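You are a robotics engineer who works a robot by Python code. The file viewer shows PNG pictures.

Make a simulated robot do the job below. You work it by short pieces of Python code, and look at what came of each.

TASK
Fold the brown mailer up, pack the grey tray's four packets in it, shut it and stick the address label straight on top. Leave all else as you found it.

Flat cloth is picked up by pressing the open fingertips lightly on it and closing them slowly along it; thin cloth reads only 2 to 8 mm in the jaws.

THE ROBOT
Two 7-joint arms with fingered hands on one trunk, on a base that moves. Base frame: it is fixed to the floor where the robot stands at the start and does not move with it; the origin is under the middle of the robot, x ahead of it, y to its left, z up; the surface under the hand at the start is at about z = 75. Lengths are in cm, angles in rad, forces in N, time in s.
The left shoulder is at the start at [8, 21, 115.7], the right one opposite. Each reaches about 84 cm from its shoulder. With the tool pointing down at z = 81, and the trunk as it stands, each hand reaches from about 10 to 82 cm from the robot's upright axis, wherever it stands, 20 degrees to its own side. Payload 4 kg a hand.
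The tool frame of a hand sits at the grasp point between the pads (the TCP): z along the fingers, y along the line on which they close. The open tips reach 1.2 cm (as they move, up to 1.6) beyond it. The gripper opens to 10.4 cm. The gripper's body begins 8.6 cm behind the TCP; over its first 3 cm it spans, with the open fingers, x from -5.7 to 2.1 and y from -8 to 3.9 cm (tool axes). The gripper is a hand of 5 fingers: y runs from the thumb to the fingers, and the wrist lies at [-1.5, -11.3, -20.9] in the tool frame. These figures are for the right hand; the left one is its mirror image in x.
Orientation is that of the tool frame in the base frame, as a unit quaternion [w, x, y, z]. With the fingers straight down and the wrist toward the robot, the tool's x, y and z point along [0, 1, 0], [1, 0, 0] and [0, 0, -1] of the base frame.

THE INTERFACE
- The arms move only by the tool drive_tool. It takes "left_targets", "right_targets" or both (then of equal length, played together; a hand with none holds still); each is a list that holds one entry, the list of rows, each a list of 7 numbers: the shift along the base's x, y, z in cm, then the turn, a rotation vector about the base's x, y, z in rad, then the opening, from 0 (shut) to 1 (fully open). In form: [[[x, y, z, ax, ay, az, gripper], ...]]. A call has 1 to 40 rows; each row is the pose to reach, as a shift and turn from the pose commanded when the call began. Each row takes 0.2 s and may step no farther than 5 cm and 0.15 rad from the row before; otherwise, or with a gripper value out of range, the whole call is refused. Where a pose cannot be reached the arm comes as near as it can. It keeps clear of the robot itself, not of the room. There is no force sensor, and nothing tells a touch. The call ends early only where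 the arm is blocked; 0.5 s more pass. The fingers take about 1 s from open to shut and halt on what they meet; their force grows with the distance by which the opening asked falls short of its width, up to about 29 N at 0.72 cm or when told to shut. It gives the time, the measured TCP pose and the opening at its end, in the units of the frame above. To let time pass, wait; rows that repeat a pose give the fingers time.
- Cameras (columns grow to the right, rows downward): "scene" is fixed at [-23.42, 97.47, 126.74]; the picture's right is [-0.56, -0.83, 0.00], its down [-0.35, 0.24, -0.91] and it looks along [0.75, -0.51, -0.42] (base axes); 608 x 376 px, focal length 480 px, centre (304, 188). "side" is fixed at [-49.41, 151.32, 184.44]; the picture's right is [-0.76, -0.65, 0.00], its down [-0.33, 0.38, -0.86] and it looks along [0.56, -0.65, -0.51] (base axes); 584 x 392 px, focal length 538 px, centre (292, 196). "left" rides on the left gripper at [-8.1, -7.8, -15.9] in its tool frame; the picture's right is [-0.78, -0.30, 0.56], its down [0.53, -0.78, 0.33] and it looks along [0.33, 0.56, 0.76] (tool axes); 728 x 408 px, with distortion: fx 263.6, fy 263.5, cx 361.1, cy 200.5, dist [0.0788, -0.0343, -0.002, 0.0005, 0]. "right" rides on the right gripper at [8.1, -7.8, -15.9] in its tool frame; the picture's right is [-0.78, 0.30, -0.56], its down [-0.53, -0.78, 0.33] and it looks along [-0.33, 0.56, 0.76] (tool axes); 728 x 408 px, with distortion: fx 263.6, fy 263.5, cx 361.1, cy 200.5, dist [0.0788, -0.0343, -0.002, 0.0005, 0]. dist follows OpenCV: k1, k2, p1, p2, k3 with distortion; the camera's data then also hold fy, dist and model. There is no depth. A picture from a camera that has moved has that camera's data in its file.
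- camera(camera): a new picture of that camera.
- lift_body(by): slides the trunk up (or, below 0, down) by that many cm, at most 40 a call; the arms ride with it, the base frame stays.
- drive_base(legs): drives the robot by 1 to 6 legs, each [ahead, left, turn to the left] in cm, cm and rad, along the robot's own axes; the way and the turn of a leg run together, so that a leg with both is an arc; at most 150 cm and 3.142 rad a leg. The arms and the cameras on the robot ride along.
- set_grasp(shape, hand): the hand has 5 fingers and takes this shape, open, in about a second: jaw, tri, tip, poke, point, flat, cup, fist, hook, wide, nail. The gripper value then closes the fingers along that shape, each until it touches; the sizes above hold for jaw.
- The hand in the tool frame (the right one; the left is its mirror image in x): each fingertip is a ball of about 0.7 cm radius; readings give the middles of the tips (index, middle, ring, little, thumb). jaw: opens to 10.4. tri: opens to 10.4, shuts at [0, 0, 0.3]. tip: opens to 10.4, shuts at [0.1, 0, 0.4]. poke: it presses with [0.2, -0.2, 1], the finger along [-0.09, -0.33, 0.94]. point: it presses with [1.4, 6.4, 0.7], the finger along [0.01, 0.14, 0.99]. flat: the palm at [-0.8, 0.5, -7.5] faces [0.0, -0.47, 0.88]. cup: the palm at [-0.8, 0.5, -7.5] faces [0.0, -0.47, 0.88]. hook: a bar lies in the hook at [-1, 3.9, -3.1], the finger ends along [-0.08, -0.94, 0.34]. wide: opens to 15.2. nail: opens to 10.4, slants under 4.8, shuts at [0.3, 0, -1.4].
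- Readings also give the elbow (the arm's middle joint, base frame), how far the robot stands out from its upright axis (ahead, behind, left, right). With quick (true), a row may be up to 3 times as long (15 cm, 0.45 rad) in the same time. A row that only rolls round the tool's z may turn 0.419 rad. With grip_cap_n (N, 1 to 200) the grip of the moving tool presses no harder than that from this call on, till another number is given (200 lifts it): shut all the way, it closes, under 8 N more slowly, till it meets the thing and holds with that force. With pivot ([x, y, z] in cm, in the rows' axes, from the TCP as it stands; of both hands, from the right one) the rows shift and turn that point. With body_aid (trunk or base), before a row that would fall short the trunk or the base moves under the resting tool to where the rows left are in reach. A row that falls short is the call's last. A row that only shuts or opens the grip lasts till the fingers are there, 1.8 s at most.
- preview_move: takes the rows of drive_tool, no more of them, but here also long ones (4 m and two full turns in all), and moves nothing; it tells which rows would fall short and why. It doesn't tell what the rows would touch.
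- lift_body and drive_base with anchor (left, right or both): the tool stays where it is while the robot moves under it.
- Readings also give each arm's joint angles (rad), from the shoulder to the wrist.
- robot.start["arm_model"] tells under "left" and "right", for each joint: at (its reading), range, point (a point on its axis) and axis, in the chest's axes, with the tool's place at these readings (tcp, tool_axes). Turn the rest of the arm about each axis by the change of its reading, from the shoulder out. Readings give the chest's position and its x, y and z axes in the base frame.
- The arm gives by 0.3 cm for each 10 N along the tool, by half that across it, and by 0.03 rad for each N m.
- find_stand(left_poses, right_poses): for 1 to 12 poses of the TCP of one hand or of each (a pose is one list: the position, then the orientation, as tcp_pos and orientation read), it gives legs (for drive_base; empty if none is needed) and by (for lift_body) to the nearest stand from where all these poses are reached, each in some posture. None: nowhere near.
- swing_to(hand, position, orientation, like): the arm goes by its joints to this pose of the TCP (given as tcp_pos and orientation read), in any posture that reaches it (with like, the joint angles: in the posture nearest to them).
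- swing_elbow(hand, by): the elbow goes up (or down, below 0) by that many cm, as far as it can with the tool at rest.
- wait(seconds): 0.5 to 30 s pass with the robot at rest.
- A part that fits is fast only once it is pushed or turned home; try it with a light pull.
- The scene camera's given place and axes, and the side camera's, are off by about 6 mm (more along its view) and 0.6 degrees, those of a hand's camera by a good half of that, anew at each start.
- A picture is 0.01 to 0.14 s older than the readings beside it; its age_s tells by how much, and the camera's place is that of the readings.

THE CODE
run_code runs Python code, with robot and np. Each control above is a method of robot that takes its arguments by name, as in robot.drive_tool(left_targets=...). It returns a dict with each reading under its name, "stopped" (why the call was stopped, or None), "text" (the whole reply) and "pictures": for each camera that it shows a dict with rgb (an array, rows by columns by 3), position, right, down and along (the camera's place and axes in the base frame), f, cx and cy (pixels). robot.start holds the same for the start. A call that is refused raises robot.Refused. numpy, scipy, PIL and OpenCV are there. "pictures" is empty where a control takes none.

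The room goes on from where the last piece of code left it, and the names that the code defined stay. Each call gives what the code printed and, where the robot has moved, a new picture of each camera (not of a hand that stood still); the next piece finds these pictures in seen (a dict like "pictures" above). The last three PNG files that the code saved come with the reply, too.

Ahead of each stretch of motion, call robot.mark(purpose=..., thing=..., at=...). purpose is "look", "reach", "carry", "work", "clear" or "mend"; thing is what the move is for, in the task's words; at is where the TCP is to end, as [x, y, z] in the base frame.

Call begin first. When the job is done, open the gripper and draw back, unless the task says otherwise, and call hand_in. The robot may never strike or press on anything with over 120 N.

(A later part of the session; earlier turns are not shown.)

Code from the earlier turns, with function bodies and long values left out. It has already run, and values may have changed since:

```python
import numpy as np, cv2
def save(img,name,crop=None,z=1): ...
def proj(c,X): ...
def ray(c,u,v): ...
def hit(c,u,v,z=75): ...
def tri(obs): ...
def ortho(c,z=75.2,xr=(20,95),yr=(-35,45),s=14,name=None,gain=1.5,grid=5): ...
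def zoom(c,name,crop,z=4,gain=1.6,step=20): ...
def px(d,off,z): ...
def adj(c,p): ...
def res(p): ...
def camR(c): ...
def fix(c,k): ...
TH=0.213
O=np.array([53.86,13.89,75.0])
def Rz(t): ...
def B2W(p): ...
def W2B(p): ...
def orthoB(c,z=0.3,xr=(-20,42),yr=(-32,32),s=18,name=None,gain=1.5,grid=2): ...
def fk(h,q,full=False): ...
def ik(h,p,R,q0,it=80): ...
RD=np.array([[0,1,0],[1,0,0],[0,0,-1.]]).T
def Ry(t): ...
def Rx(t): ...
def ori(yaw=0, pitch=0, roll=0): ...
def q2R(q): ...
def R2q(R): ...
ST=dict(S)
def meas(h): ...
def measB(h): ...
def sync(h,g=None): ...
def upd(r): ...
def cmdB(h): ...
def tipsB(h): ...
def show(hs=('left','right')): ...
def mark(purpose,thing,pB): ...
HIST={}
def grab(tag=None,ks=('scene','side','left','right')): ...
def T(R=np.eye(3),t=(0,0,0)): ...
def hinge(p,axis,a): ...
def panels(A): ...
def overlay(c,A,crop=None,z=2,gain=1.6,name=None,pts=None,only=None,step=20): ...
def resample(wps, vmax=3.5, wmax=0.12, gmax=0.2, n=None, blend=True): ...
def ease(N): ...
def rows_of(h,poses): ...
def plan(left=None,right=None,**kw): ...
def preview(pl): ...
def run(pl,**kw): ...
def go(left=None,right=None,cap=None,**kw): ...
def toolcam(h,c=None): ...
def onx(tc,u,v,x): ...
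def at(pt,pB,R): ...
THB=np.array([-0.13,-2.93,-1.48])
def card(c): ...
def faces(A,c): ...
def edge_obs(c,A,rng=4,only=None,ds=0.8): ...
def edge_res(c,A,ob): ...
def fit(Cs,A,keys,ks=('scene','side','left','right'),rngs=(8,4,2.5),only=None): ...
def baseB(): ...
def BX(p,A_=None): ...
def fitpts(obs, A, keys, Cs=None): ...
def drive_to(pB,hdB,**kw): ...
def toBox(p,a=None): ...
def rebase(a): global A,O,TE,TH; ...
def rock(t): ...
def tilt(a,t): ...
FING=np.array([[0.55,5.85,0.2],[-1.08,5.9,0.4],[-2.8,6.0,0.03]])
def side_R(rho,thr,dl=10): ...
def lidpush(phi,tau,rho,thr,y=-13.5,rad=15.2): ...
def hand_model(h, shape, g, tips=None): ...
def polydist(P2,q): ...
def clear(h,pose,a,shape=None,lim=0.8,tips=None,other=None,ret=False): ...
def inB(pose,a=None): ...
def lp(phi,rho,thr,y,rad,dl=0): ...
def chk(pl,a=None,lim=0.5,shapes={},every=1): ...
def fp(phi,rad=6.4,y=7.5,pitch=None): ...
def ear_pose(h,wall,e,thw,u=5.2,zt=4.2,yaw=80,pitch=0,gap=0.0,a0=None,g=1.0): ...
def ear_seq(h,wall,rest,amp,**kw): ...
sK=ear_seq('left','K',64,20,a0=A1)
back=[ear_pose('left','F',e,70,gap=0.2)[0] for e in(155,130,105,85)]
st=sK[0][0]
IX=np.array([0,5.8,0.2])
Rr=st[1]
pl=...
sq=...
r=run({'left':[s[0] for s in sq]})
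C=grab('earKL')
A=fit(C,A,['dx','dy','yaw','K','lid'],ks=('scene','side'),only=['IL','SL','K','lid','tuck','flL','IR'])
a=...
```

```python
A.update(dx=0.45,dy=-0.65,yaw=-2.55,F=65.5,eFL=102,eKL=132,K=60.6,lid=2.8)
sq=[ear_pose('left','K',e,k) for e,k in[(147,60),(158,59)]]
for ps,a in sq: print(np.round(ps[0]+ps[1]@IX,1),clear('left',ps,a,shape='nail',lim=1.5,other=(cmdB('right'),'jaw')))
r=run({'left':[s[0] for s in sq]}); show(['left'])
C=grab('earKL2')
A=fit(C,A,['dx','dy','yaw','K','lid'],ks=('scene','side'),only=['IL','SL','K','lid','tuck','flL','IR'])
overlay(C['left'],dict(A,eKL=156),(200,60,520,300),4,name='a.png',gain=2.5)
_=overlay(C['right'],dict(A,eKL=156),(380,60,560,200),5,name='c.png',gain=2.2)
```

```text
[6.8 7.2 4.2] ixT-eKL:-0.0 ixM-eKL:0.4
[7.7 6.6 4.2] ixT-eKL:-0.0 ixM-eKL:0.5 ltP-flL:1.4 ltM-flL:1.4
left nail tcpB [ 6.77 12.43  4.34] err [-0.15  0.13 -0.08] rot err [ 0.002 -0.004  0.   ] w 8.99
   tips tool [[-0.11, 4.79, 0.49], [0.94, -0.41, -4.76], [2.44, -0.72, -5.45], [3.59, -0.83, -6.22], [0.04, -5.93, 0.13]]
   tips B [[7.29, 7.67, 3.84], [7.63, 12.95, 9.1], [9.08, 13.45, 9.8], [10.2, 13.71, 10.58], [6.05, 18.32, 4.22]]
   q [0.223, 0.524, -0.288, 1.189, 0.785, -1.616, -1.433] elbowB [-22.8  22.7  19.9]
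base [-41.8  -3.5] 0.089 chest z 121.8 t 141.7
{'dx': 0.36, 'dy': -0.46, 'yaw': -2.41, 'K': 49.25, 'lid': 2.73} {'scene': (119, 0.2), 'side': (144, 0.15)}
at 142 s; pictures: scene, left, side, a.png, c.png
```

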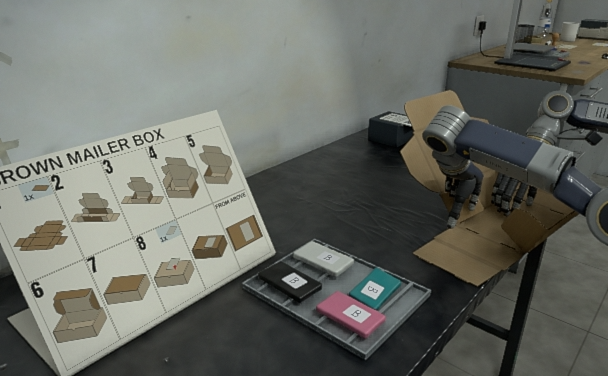

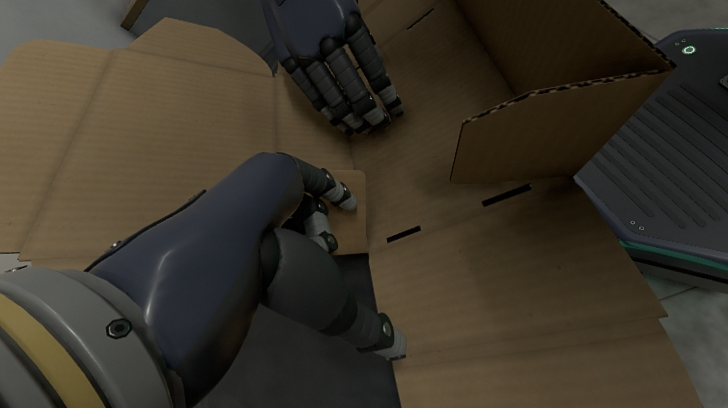

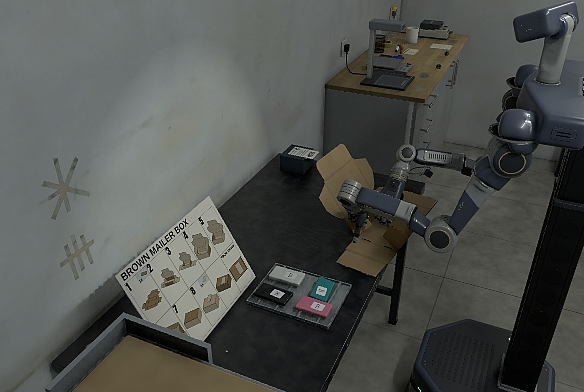

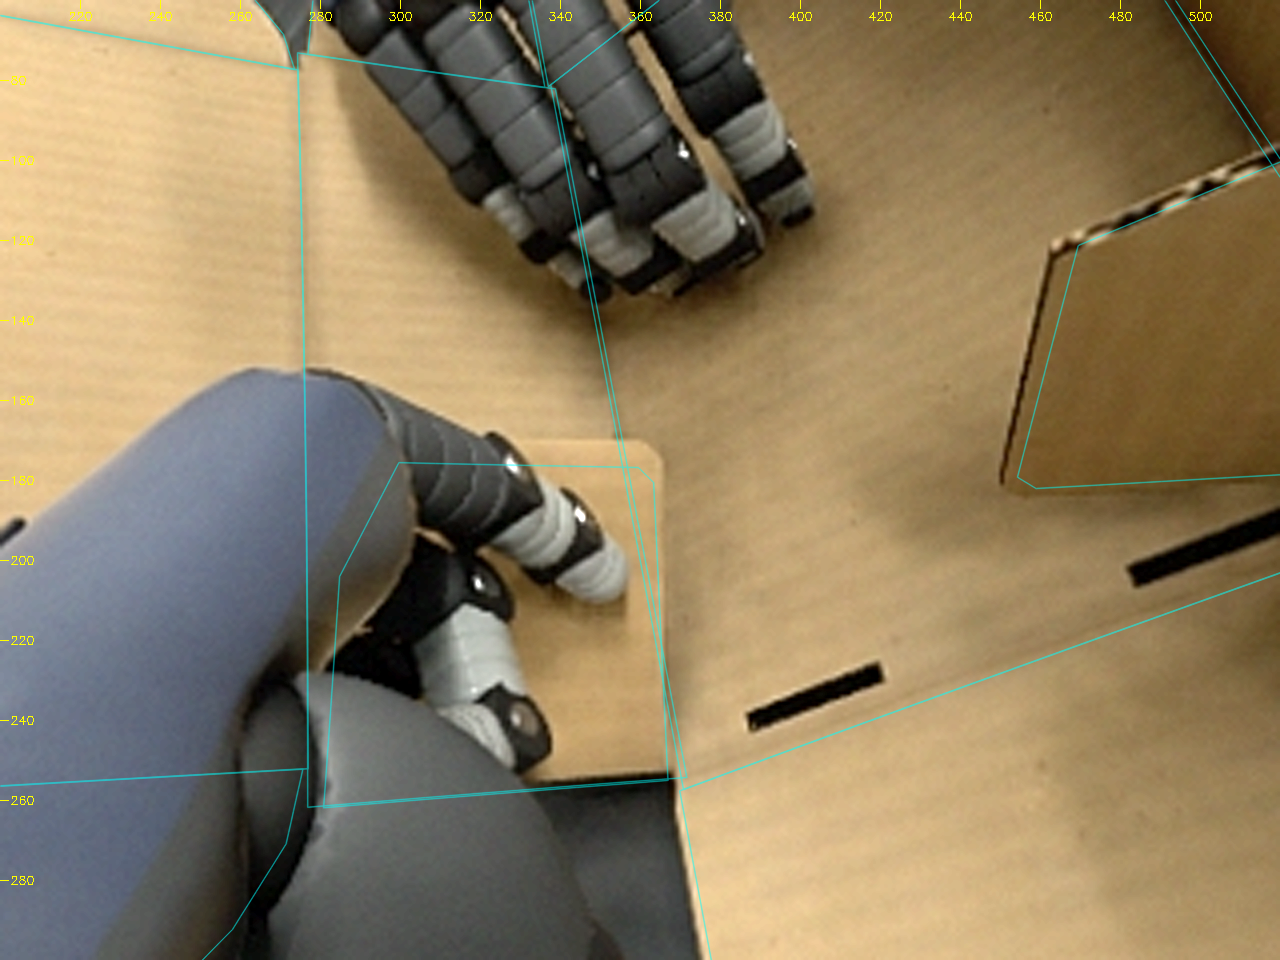

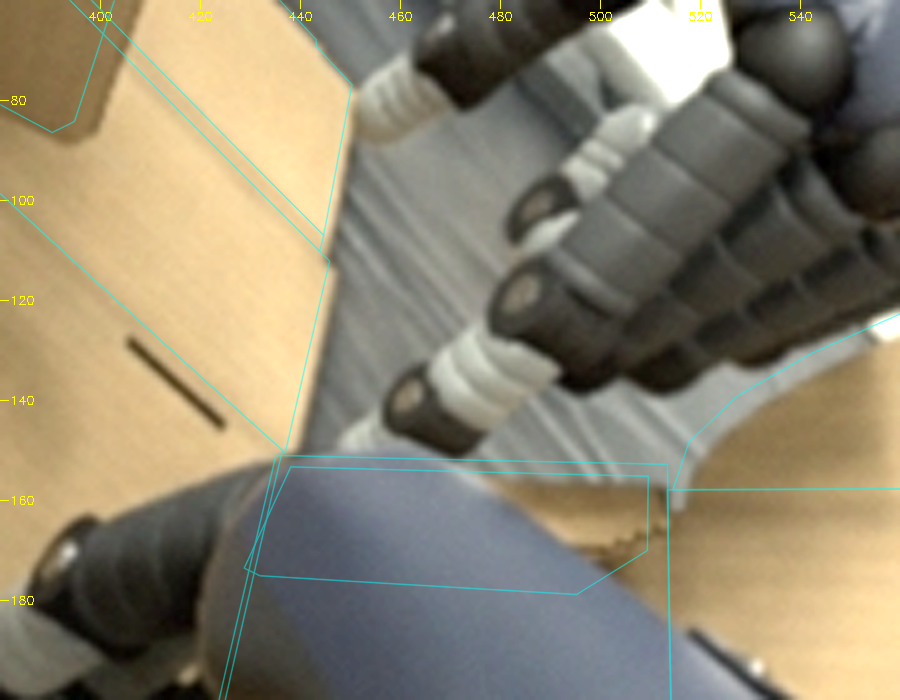

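```python
a=fitpts([('left',364,172,'eKL',(8.1,18.9,0)),('left',404,233,'floor',(4.1,11.45)),('left',508,196,'floor',(-4,11.45)),('left',463,122,'eFL',(-13.7,19.05,0)),('left',451,182,'eFL',(-8.1,18.9,0))],dict(A,eKL=148),['dx','dy','eKL','F','eFL'])
A.update(K=62,eKL=80)
Rr=ori(-82,0)
pl=plan(left=[ear_pose('left','K',e,k,gap=0.2)[0] for e,k in[(135,58),(112,62),(92,63),(74,63)]]+[(at(IX,(2.8,16.5,4.6),Rr),Rr,1.0)],vmax=2.5)
mark('clear','back left ear of the brown mailer',pl['left'][-1][0])
r=run(pl); show(['left'])
C=grab('earKLrest')
A=fit(C,A,['dx','dy','yaw','K','lid'],ks=('scene','side'),only=['IL','SL','K','lid','tuck','flL','IR'])
overlay(C['left'],A,(200,0,620,300),3,name='a.png',gain=2.5)
_=overlay(C['right'],A,(200,0,560,200),4,name='c.png',gain=2.2)
```

```text
{'dx': 0.39, 'dy': -0.74, 'eKL': 151.09, 'F': 67.08, 'eFL': 103.85} [0.9, 2.6, -0.4, 0.4, -2.4, -1.8, -0.2, 0.6, 2.7, -1.1]
left nail tcpB [ 2.13 22.3   4.79] err [ 0.14  0.06 -0.01] rot err [-0.002 -0.004  0.003] w 9.83
   tips tool [[0.0, 5.8, 0.2], [0.94, -0.41, -4.76], [2.44, -0.72, -5.45], [3.59, -0.83, -6.22], [0.04, -5.93, 0.13]]
   tips B [[2.96, 16.56, 4.61], [2.99, 22.85, 9.55], [4.43, 23.37, 10.25], [5.55, 23.64, 11.02], [1.33, 28.18, 4.64]]
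   q [0.466, 0.452, -0.23, 1.295, 0.759, -1.815, -1.628] elbowB [-26.   24.3  18.8]
base [-41.8  -3.5] 0.089 chest z 121.8 t 143.8
{'dx': 0.35, 'dy': -0.46, 'yaw': -2.38, 'K': 49.08, 'lid': 2.95} {'scene': (109, 0.19), 'side': (137, 0.15)}
at 144 s; pictures: scene, left, side, a.png, c.png
```

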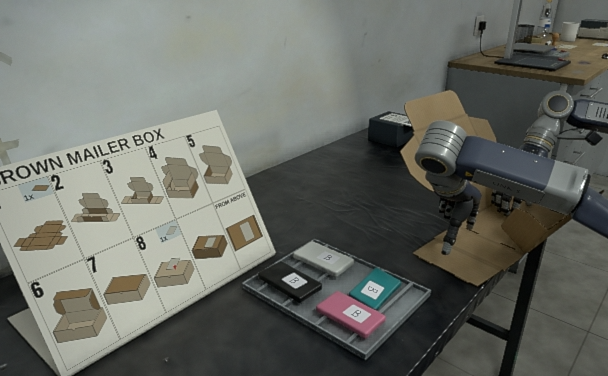

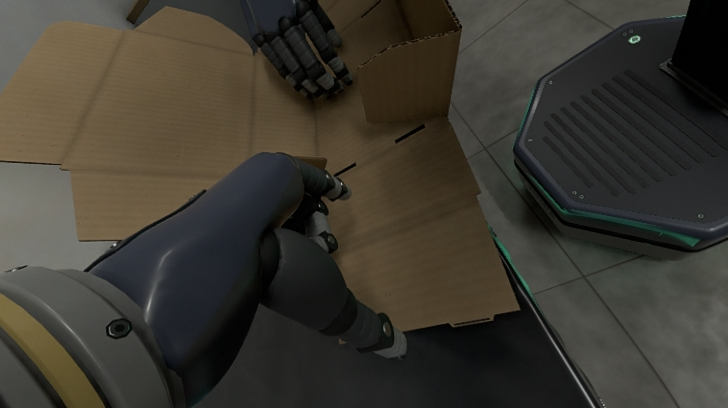

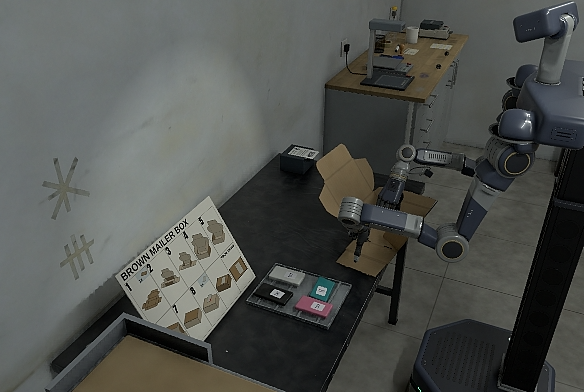

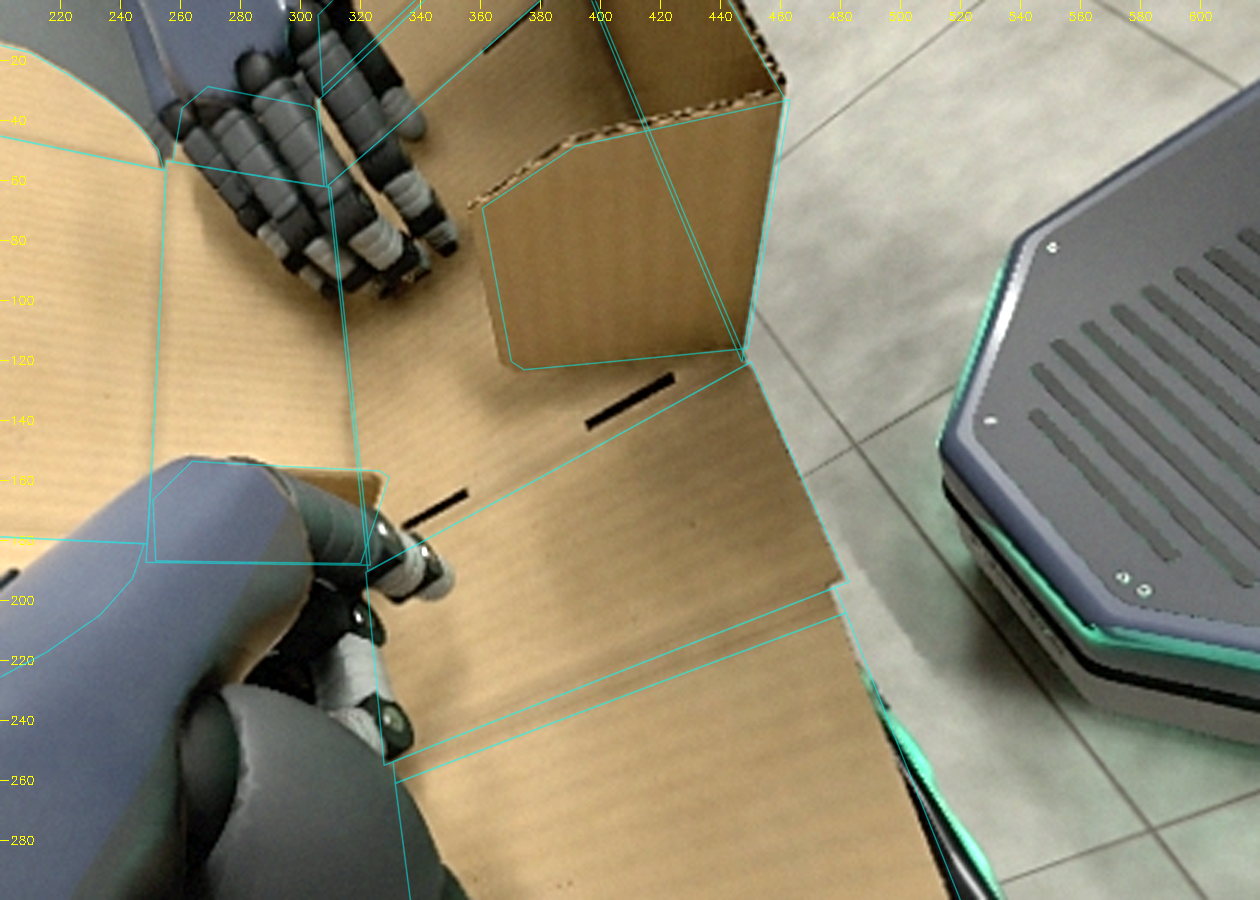

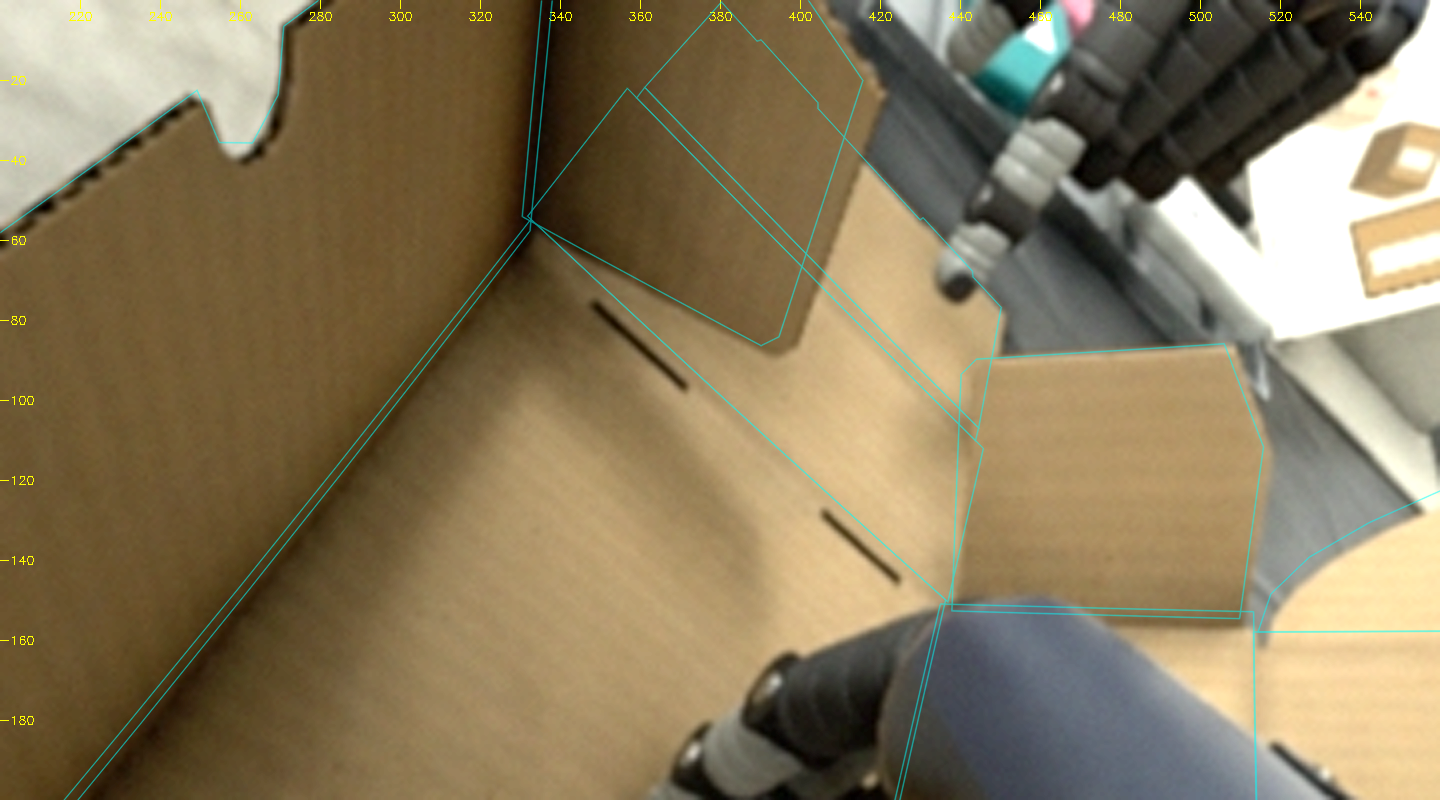

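```python
A.update(dx=0.38,dy=-0.6,yaw=-2.45,F=66.5,eFL=103,eKL=80)
flat=dict(dx=0,dy=0,yaw=0)
a=fitpts([('right',381,133,'F',(-15.4,1.05,0)),('right',371,157,'F',(-15.4,-1.05,0)),('right',359.5,144,'F',(-14.4,0,0)),('right',305.5,332,'F',(-15.4,-11.9,0)),('right',354,355,'floor',(4.1,-11.45)),('right',412.5,130,'floor',(4.1,11.45))],dict(flat,F=138),['F','dx','dy','yaw'],Cs=HIST['fronthold'])
a=fitpts([('right',376.5,120,'F',(-15.4,1.05,0)),('right',366,142,'F',(-15.4,-1.05,0)),('right',356,133,'F',(-14.4,0,0)),('right',296.5,326,'F',(-15.4,-11.9,0)),('right',354,356,'floor',(4.1,-11.45)),('right',411,128,'floor',(4.1,11.45))],dict(flat,F=138),['F','dx','dy','yaw'],Cs=HIST['front137'])
a=fitpts([('left',352,152,'eKL',(13.8,19.05,0)),('left',446,48,'K',(15.5,11.9,0.15)),('left',470.5,146.7,'flL',(22.1,18,0)),('left',669,164.5,'flL',(27.5,18,0)),('left',543,267,'SL',(-7.75,20)),('left',447,392,'IL',(-7.1,28.3)),('left',354,169,'SL',(7.8,20))],dict(dx=-0.5,dy=0,yaw=2.9,K=138,lid=20),['K','lid','dx','dy','yaw'],Cs=HIST['back170'])
```

```text
{'F': 137.78, 'dx': 0.43, 'dy': -0.22, 'yaw': 0.07} [-2.6, 1.8, -0.4, -1.1, 1.1, -0.5, -0.4, 0.1, 1.4, -0.8, 1.0, 1.2]
{'F': 129.97, 'dx': 0.35, 'dy': -0.21, 'yaw': 0.63} [-2.0, 1.2, 0.4, 0.6, 0.2, -1.1, -1.0, 0.6, 1.6, -2.4, 1.1, 1.8]
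{'K': 138.82, 'lid': 22.6, 'dx': -0.4, 'dy': -0.42, 'yaw': 2.99} [18.5, 1.1, -6.3, 0.3, -3.0, -2.0, -2.3, 2.5, 3.0, -1.5, 2.4, 0.3, 0.8, -0.8]
at 144 s; pictures: none, as the robot has not moved
```

```python
import inspect
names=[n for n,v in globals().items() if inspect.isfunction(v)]
print(names)
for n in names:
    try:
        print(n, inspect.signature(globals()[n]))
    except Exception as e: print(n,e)
print(A)
print(O,TH)
show()
C=grab('r0')
print(C.keys())
```

```text
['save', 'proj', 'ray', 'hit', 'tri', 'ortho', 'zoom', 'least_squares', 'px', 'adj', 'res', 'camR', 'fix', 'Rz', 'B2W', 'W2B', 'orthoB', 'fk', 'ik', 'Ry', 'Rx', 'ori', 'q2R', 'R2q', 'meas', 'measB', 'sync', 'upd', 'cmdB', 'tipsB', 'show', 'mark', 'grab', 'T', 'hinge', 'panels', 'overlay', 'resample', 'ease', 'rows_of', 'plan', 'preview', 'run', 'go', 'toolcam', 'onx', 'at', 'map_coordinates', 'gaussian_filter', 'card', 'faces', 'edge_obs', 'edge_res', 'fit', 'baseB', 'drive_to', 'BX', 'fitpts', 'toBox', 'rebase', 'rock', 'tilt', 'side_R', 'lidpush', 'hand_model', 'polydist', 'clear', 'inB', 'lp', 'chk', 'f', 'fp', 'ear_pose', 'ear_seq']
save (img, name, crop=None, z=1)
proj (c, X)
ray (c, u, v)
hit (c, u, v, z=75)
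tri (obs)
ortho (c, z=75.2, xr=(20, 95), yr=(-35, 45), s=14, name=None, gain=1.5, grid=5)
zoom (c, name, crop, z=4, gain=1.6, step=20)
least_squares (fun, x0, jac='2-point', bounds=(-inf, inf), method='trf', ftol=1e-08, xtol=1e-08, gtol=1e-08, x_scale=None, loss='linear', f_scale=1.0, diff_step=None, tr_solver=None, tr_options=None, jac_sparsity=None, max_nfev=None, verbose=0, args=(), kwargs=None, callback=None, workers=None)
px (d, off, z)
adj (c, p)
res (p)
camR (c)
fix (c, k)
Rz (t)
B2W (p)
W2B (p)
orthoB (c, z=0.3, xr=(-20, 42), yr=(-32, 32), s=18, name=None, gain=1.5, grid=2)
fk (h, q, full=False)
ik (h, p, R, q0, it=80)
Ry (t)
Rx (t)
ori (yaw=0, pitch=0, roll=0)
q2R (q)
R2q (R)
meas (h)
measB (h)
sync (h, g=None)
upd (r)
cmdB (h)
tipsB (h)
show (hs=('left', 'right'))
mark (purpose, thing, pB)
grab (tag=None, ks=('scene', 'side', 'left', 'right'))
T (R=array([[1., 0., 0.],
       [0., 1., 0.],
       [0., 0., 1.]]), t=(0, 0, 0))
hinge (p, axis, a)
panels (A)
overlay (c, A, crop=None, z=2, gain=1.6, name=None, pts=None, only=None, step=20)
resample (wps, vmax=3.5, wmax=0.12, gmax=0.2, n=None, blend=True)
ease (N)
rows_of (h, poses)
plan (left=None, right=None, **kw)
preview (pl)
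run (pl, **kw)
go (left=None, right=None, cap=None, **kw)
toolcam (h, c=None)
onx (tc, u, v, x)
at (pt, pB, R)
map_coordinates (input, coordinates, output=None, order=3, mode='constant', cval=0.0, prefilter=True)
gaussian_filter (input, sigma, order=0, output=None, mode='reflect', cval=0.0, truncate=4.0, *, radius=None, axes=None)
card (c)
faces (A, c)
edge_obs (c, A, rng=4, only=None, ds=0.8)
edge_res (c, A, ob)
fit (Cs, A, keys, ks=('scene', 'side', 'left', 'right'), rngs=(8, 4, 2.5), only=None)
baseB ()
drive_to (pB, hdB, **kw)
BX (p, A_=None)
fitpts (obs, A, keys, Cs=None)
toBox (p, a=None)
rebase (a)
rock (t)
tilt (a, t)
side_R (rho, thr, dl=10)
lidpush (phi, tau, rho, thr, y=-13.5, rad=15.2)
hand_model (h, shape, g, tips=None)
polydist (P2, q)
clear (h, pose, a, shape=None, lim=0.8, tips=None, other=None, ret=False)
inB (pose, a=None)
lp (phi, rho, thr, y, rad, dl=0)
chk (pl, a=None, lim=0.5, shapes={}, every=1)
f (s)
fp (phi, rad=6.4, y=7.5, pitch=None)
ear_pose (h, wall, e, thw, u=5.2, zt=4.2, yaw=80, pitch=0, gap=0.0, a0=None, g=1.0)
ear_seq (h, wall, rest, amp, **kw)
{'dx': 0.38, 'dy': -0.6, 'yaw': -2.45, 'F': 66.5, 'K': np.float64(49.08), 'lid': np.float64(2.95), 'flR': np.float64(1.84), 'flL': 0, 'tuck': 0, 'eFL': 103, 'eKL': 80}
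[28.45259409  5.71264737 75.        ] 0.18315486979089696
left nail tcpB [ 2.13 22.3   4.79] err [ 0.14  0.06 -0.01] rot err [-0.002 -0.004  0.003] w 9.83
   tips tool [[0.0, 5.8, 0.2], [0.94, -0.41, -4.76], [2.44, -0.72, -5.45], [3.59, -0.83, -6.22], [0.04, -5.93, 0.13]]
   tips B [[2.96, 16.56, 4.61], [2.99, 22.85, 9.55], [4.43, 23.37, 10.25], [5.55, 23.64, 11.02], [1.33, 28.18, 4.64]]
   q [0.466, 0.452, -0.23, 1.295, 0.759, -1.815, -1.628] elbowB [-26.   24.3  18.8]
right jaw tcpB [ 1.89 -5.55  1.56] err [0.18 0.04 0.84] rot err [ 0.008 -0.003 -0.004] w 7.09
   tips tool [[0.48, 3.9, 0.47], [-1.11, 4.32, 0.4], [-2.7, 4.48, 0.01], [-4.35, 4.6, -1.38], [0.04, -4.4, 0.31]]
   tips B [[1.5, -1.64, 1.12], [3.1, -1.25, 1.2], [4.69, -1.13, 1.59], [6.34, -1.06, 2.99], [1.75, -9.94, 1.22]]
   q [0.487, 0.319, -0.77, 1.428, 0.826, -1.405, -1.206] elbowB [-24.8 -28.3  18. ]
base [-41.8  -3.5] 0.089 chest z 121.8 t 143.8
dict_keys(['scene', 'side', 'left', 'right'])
at 144 s; pictures: none, as the robot has not moved
```

```python
overlay(C['scene'],A,z=2,name='o_scene.png')
overlay(C['left'],A,z=2,name='o_left.png')
overlay(C['right'],A,z=2,name='o_right.png')
```

```text
at 144 s; pictures: o_scene.png, o_left.png, o_right.png
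```

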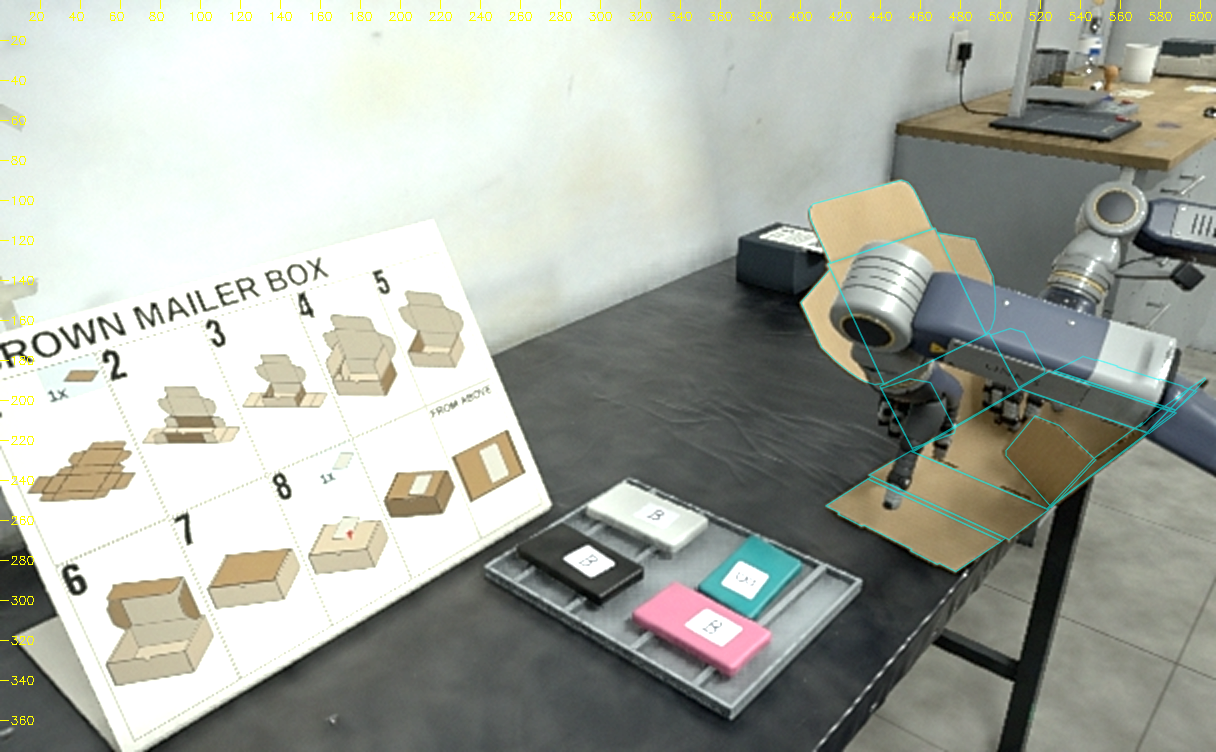

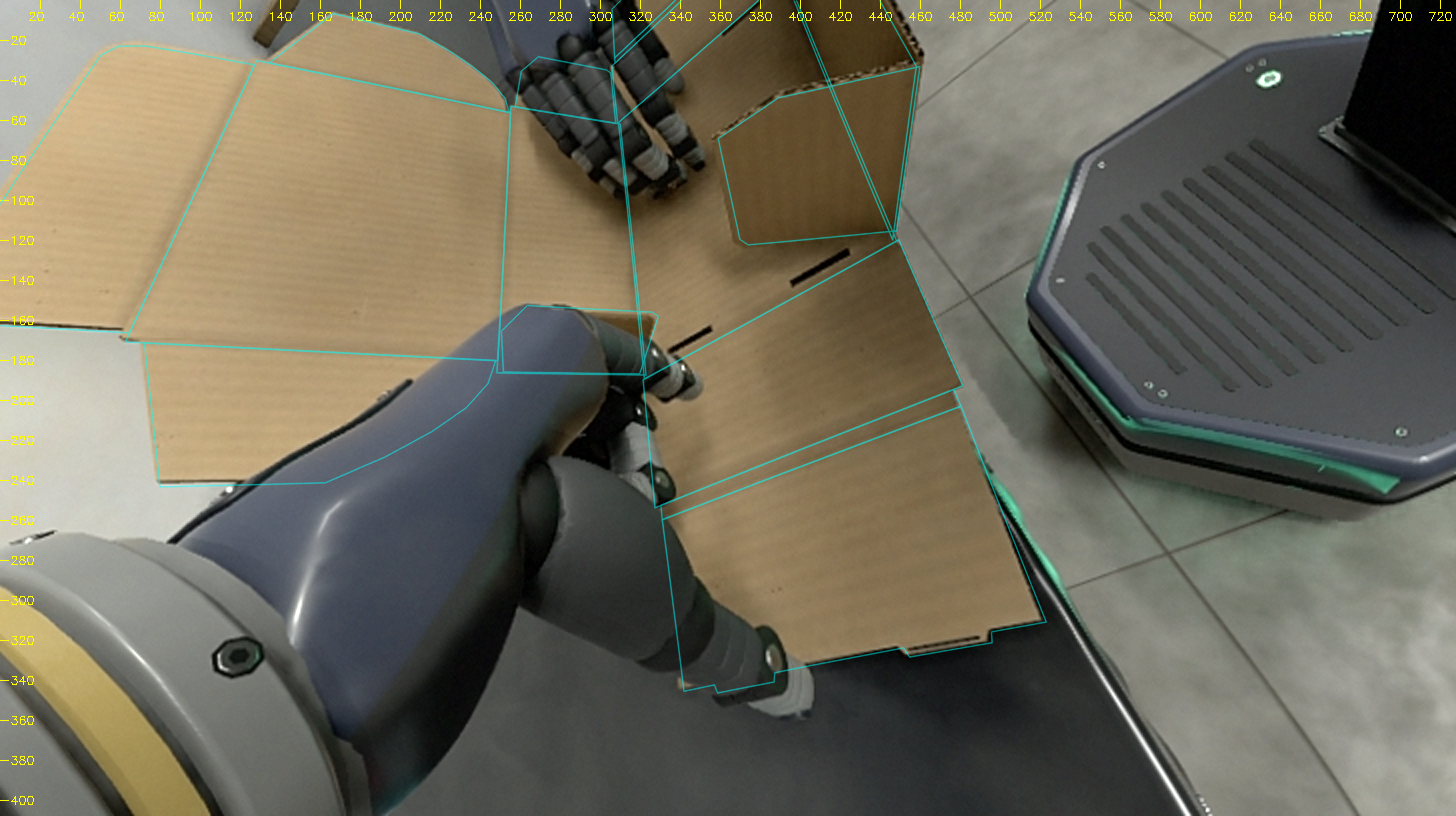

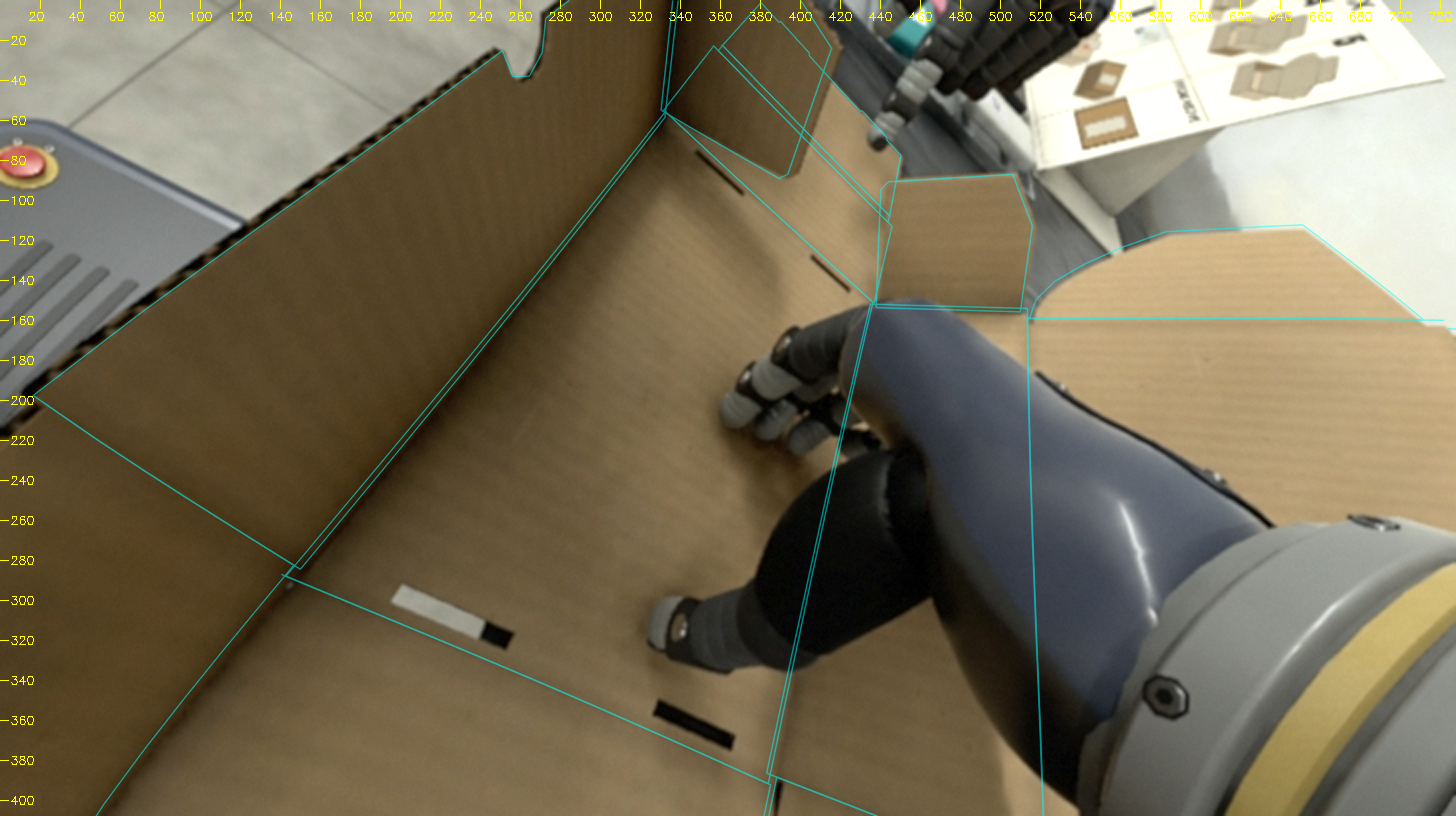

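```python
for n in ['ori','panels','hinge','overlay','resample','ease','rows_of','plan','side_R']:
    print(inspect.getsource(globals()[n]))
print('RD',RD,'THB',THB,'FING',FING)
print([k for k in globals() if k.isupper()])
overlay(C['side'],A,crop=(280,100,560,330),z=4,name='o_side.png')
zoom(C['scene'],'guide.png',(0,100,290,376),z=5,gain=1.0)
```

```text
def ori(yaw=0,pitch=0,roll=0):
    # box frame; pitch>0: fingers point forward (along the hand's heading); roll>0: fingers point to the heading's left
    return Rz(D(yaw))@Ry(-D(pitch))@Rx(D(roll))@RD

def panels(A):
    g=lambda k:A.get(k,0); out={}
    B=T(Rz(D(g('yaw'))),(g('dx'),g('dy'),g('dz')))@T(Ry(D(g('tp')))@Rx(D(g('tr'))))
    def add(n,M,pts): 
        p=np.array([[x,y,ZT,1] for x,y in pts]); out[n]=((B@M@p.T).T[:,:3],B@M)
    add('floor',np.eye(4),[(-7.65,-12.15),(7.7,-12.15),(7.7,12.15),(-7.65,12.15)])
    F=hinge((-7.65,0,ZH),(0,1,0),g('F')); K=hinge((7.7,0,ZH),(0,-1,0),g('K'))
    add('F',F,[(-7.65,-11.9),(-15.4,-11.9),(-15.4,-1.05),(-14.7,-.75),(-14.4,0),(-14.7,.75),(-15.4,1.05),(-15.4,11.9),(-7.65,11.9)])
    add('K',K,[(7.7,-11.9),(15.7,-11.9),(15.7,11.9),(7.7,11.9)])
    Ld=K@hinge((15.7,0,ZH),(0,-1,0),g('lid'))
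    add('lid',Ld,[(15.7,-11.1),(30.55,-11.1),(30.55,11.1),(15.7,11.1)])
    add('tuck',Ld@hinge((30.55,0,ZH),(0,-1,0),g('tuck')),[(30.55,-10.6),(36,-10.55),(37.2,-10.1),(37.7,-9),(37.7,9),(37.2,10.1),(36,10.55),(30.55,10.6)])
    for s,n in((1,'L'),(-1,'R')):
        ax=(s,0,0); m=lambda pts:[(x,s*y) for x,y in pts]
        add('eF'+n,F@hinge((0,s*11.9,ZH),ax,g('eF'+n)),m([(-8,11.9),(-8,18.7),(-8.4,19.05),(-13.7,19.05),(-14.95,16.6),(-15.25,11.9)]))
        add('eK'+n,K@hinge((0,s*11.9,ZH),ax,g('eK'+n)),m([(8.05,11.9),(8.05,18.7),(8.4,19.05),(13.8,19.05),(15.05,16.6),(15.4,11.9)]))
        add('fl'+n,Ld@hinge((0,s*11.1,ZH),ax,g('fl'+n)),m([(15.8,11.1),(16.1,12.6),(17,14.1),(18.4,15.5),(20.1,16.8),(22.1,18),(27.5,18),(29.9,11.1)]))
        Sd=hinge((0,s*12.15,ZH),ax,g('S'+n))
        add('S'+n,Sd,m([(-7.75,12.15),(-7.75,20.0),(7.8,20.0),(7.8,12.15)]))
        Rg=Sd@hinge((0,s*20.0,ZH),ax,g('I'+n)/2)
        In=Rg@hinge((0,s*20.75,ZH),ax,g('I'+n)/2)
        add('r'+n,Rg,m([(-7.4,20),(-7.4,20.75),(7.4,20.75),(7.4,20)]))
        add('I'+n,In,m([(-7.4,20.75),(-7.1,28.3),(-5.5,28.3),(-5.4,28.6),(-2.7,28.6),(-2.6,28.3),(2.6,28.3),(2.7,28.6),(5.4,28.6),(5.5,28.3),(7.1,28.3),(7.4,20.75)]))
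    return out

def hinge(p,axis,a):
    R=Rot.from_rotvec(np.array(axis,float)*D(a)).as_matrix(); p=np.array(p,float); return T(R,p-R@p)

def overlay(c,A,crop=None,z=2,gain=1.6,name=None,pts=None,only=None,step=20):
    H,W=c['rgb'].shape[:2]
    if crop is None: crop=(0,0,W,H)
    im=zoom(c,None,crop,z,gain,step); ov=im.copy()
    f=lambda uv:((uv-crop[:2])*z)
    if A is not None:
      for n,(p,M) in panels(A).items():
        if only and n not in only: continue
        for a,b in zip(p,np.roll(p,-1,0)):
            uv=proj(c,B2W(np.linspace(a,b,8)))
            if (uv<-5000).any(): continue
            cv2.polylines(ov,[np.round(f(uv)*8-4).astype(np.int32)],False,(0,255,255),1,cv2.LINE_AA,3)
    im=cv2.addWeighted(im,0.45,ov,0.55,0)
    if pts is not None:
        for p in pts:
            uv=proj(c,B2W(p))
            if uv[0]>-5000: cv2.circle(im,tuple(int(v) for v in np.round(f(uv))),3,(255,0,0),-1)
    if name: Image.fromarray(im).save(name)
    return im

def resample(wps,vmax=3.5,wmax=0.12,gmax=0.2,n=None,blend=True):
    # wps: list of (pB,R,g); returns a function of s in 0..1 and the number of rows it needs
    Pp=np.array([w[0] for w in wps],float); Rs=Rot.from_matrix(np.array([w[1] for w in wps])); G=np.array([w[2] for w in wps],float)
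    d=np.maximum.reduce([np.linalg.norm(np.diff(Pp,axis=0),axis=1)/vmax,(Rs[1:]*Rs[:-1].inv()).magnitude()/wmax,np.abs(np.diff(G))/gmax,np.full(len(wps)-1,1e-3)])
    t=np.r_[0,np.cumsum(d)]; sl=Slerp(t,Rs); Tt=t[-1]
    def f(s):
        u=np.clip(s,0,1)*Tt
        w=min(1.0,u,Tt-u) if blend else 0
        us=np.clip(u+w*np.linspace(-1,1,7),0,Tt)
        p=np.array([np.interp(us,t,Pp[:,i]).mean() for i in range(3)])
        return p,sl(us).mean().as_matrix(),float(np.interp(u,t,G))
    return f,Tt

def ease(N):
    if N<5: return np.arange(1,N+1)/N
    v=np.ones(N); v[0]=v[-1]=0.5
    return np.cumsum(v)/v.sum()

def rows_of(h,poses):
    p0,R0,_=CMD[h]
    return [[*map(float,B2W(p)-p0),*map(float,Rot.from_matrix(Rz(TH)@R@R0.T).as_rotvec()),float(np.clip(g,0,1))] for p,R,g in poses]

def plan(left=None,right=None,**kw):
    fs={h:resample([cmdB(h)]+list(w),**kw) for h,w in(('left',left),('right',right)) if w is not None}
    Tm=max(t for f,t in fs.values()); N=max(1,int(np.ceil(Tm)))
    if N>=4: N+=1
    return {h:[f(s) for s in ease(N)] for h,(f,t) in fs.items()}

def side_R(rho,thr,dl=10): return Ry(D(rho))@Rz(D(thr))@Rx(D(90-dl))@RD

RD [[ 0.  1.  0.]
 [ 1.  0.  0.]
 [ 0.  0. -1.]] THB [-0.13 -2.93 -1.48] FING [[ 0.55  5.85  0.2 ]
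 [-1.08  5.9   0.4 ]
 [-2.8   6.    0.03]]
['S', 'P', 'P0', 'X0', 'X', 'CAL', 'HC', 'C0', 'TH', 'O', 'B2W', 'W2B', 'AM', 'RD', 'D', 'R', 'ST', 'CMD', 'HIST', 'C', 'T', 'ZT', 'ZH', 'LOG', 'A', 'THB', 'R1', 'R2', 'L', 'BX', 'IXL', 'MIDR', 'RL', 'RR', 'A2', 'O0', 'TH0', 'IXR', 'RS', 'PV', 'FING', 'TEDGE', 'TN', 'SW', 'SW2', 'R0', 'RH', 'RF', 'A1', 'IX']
at 144 s; pictures: o_side.png, guide.png
```

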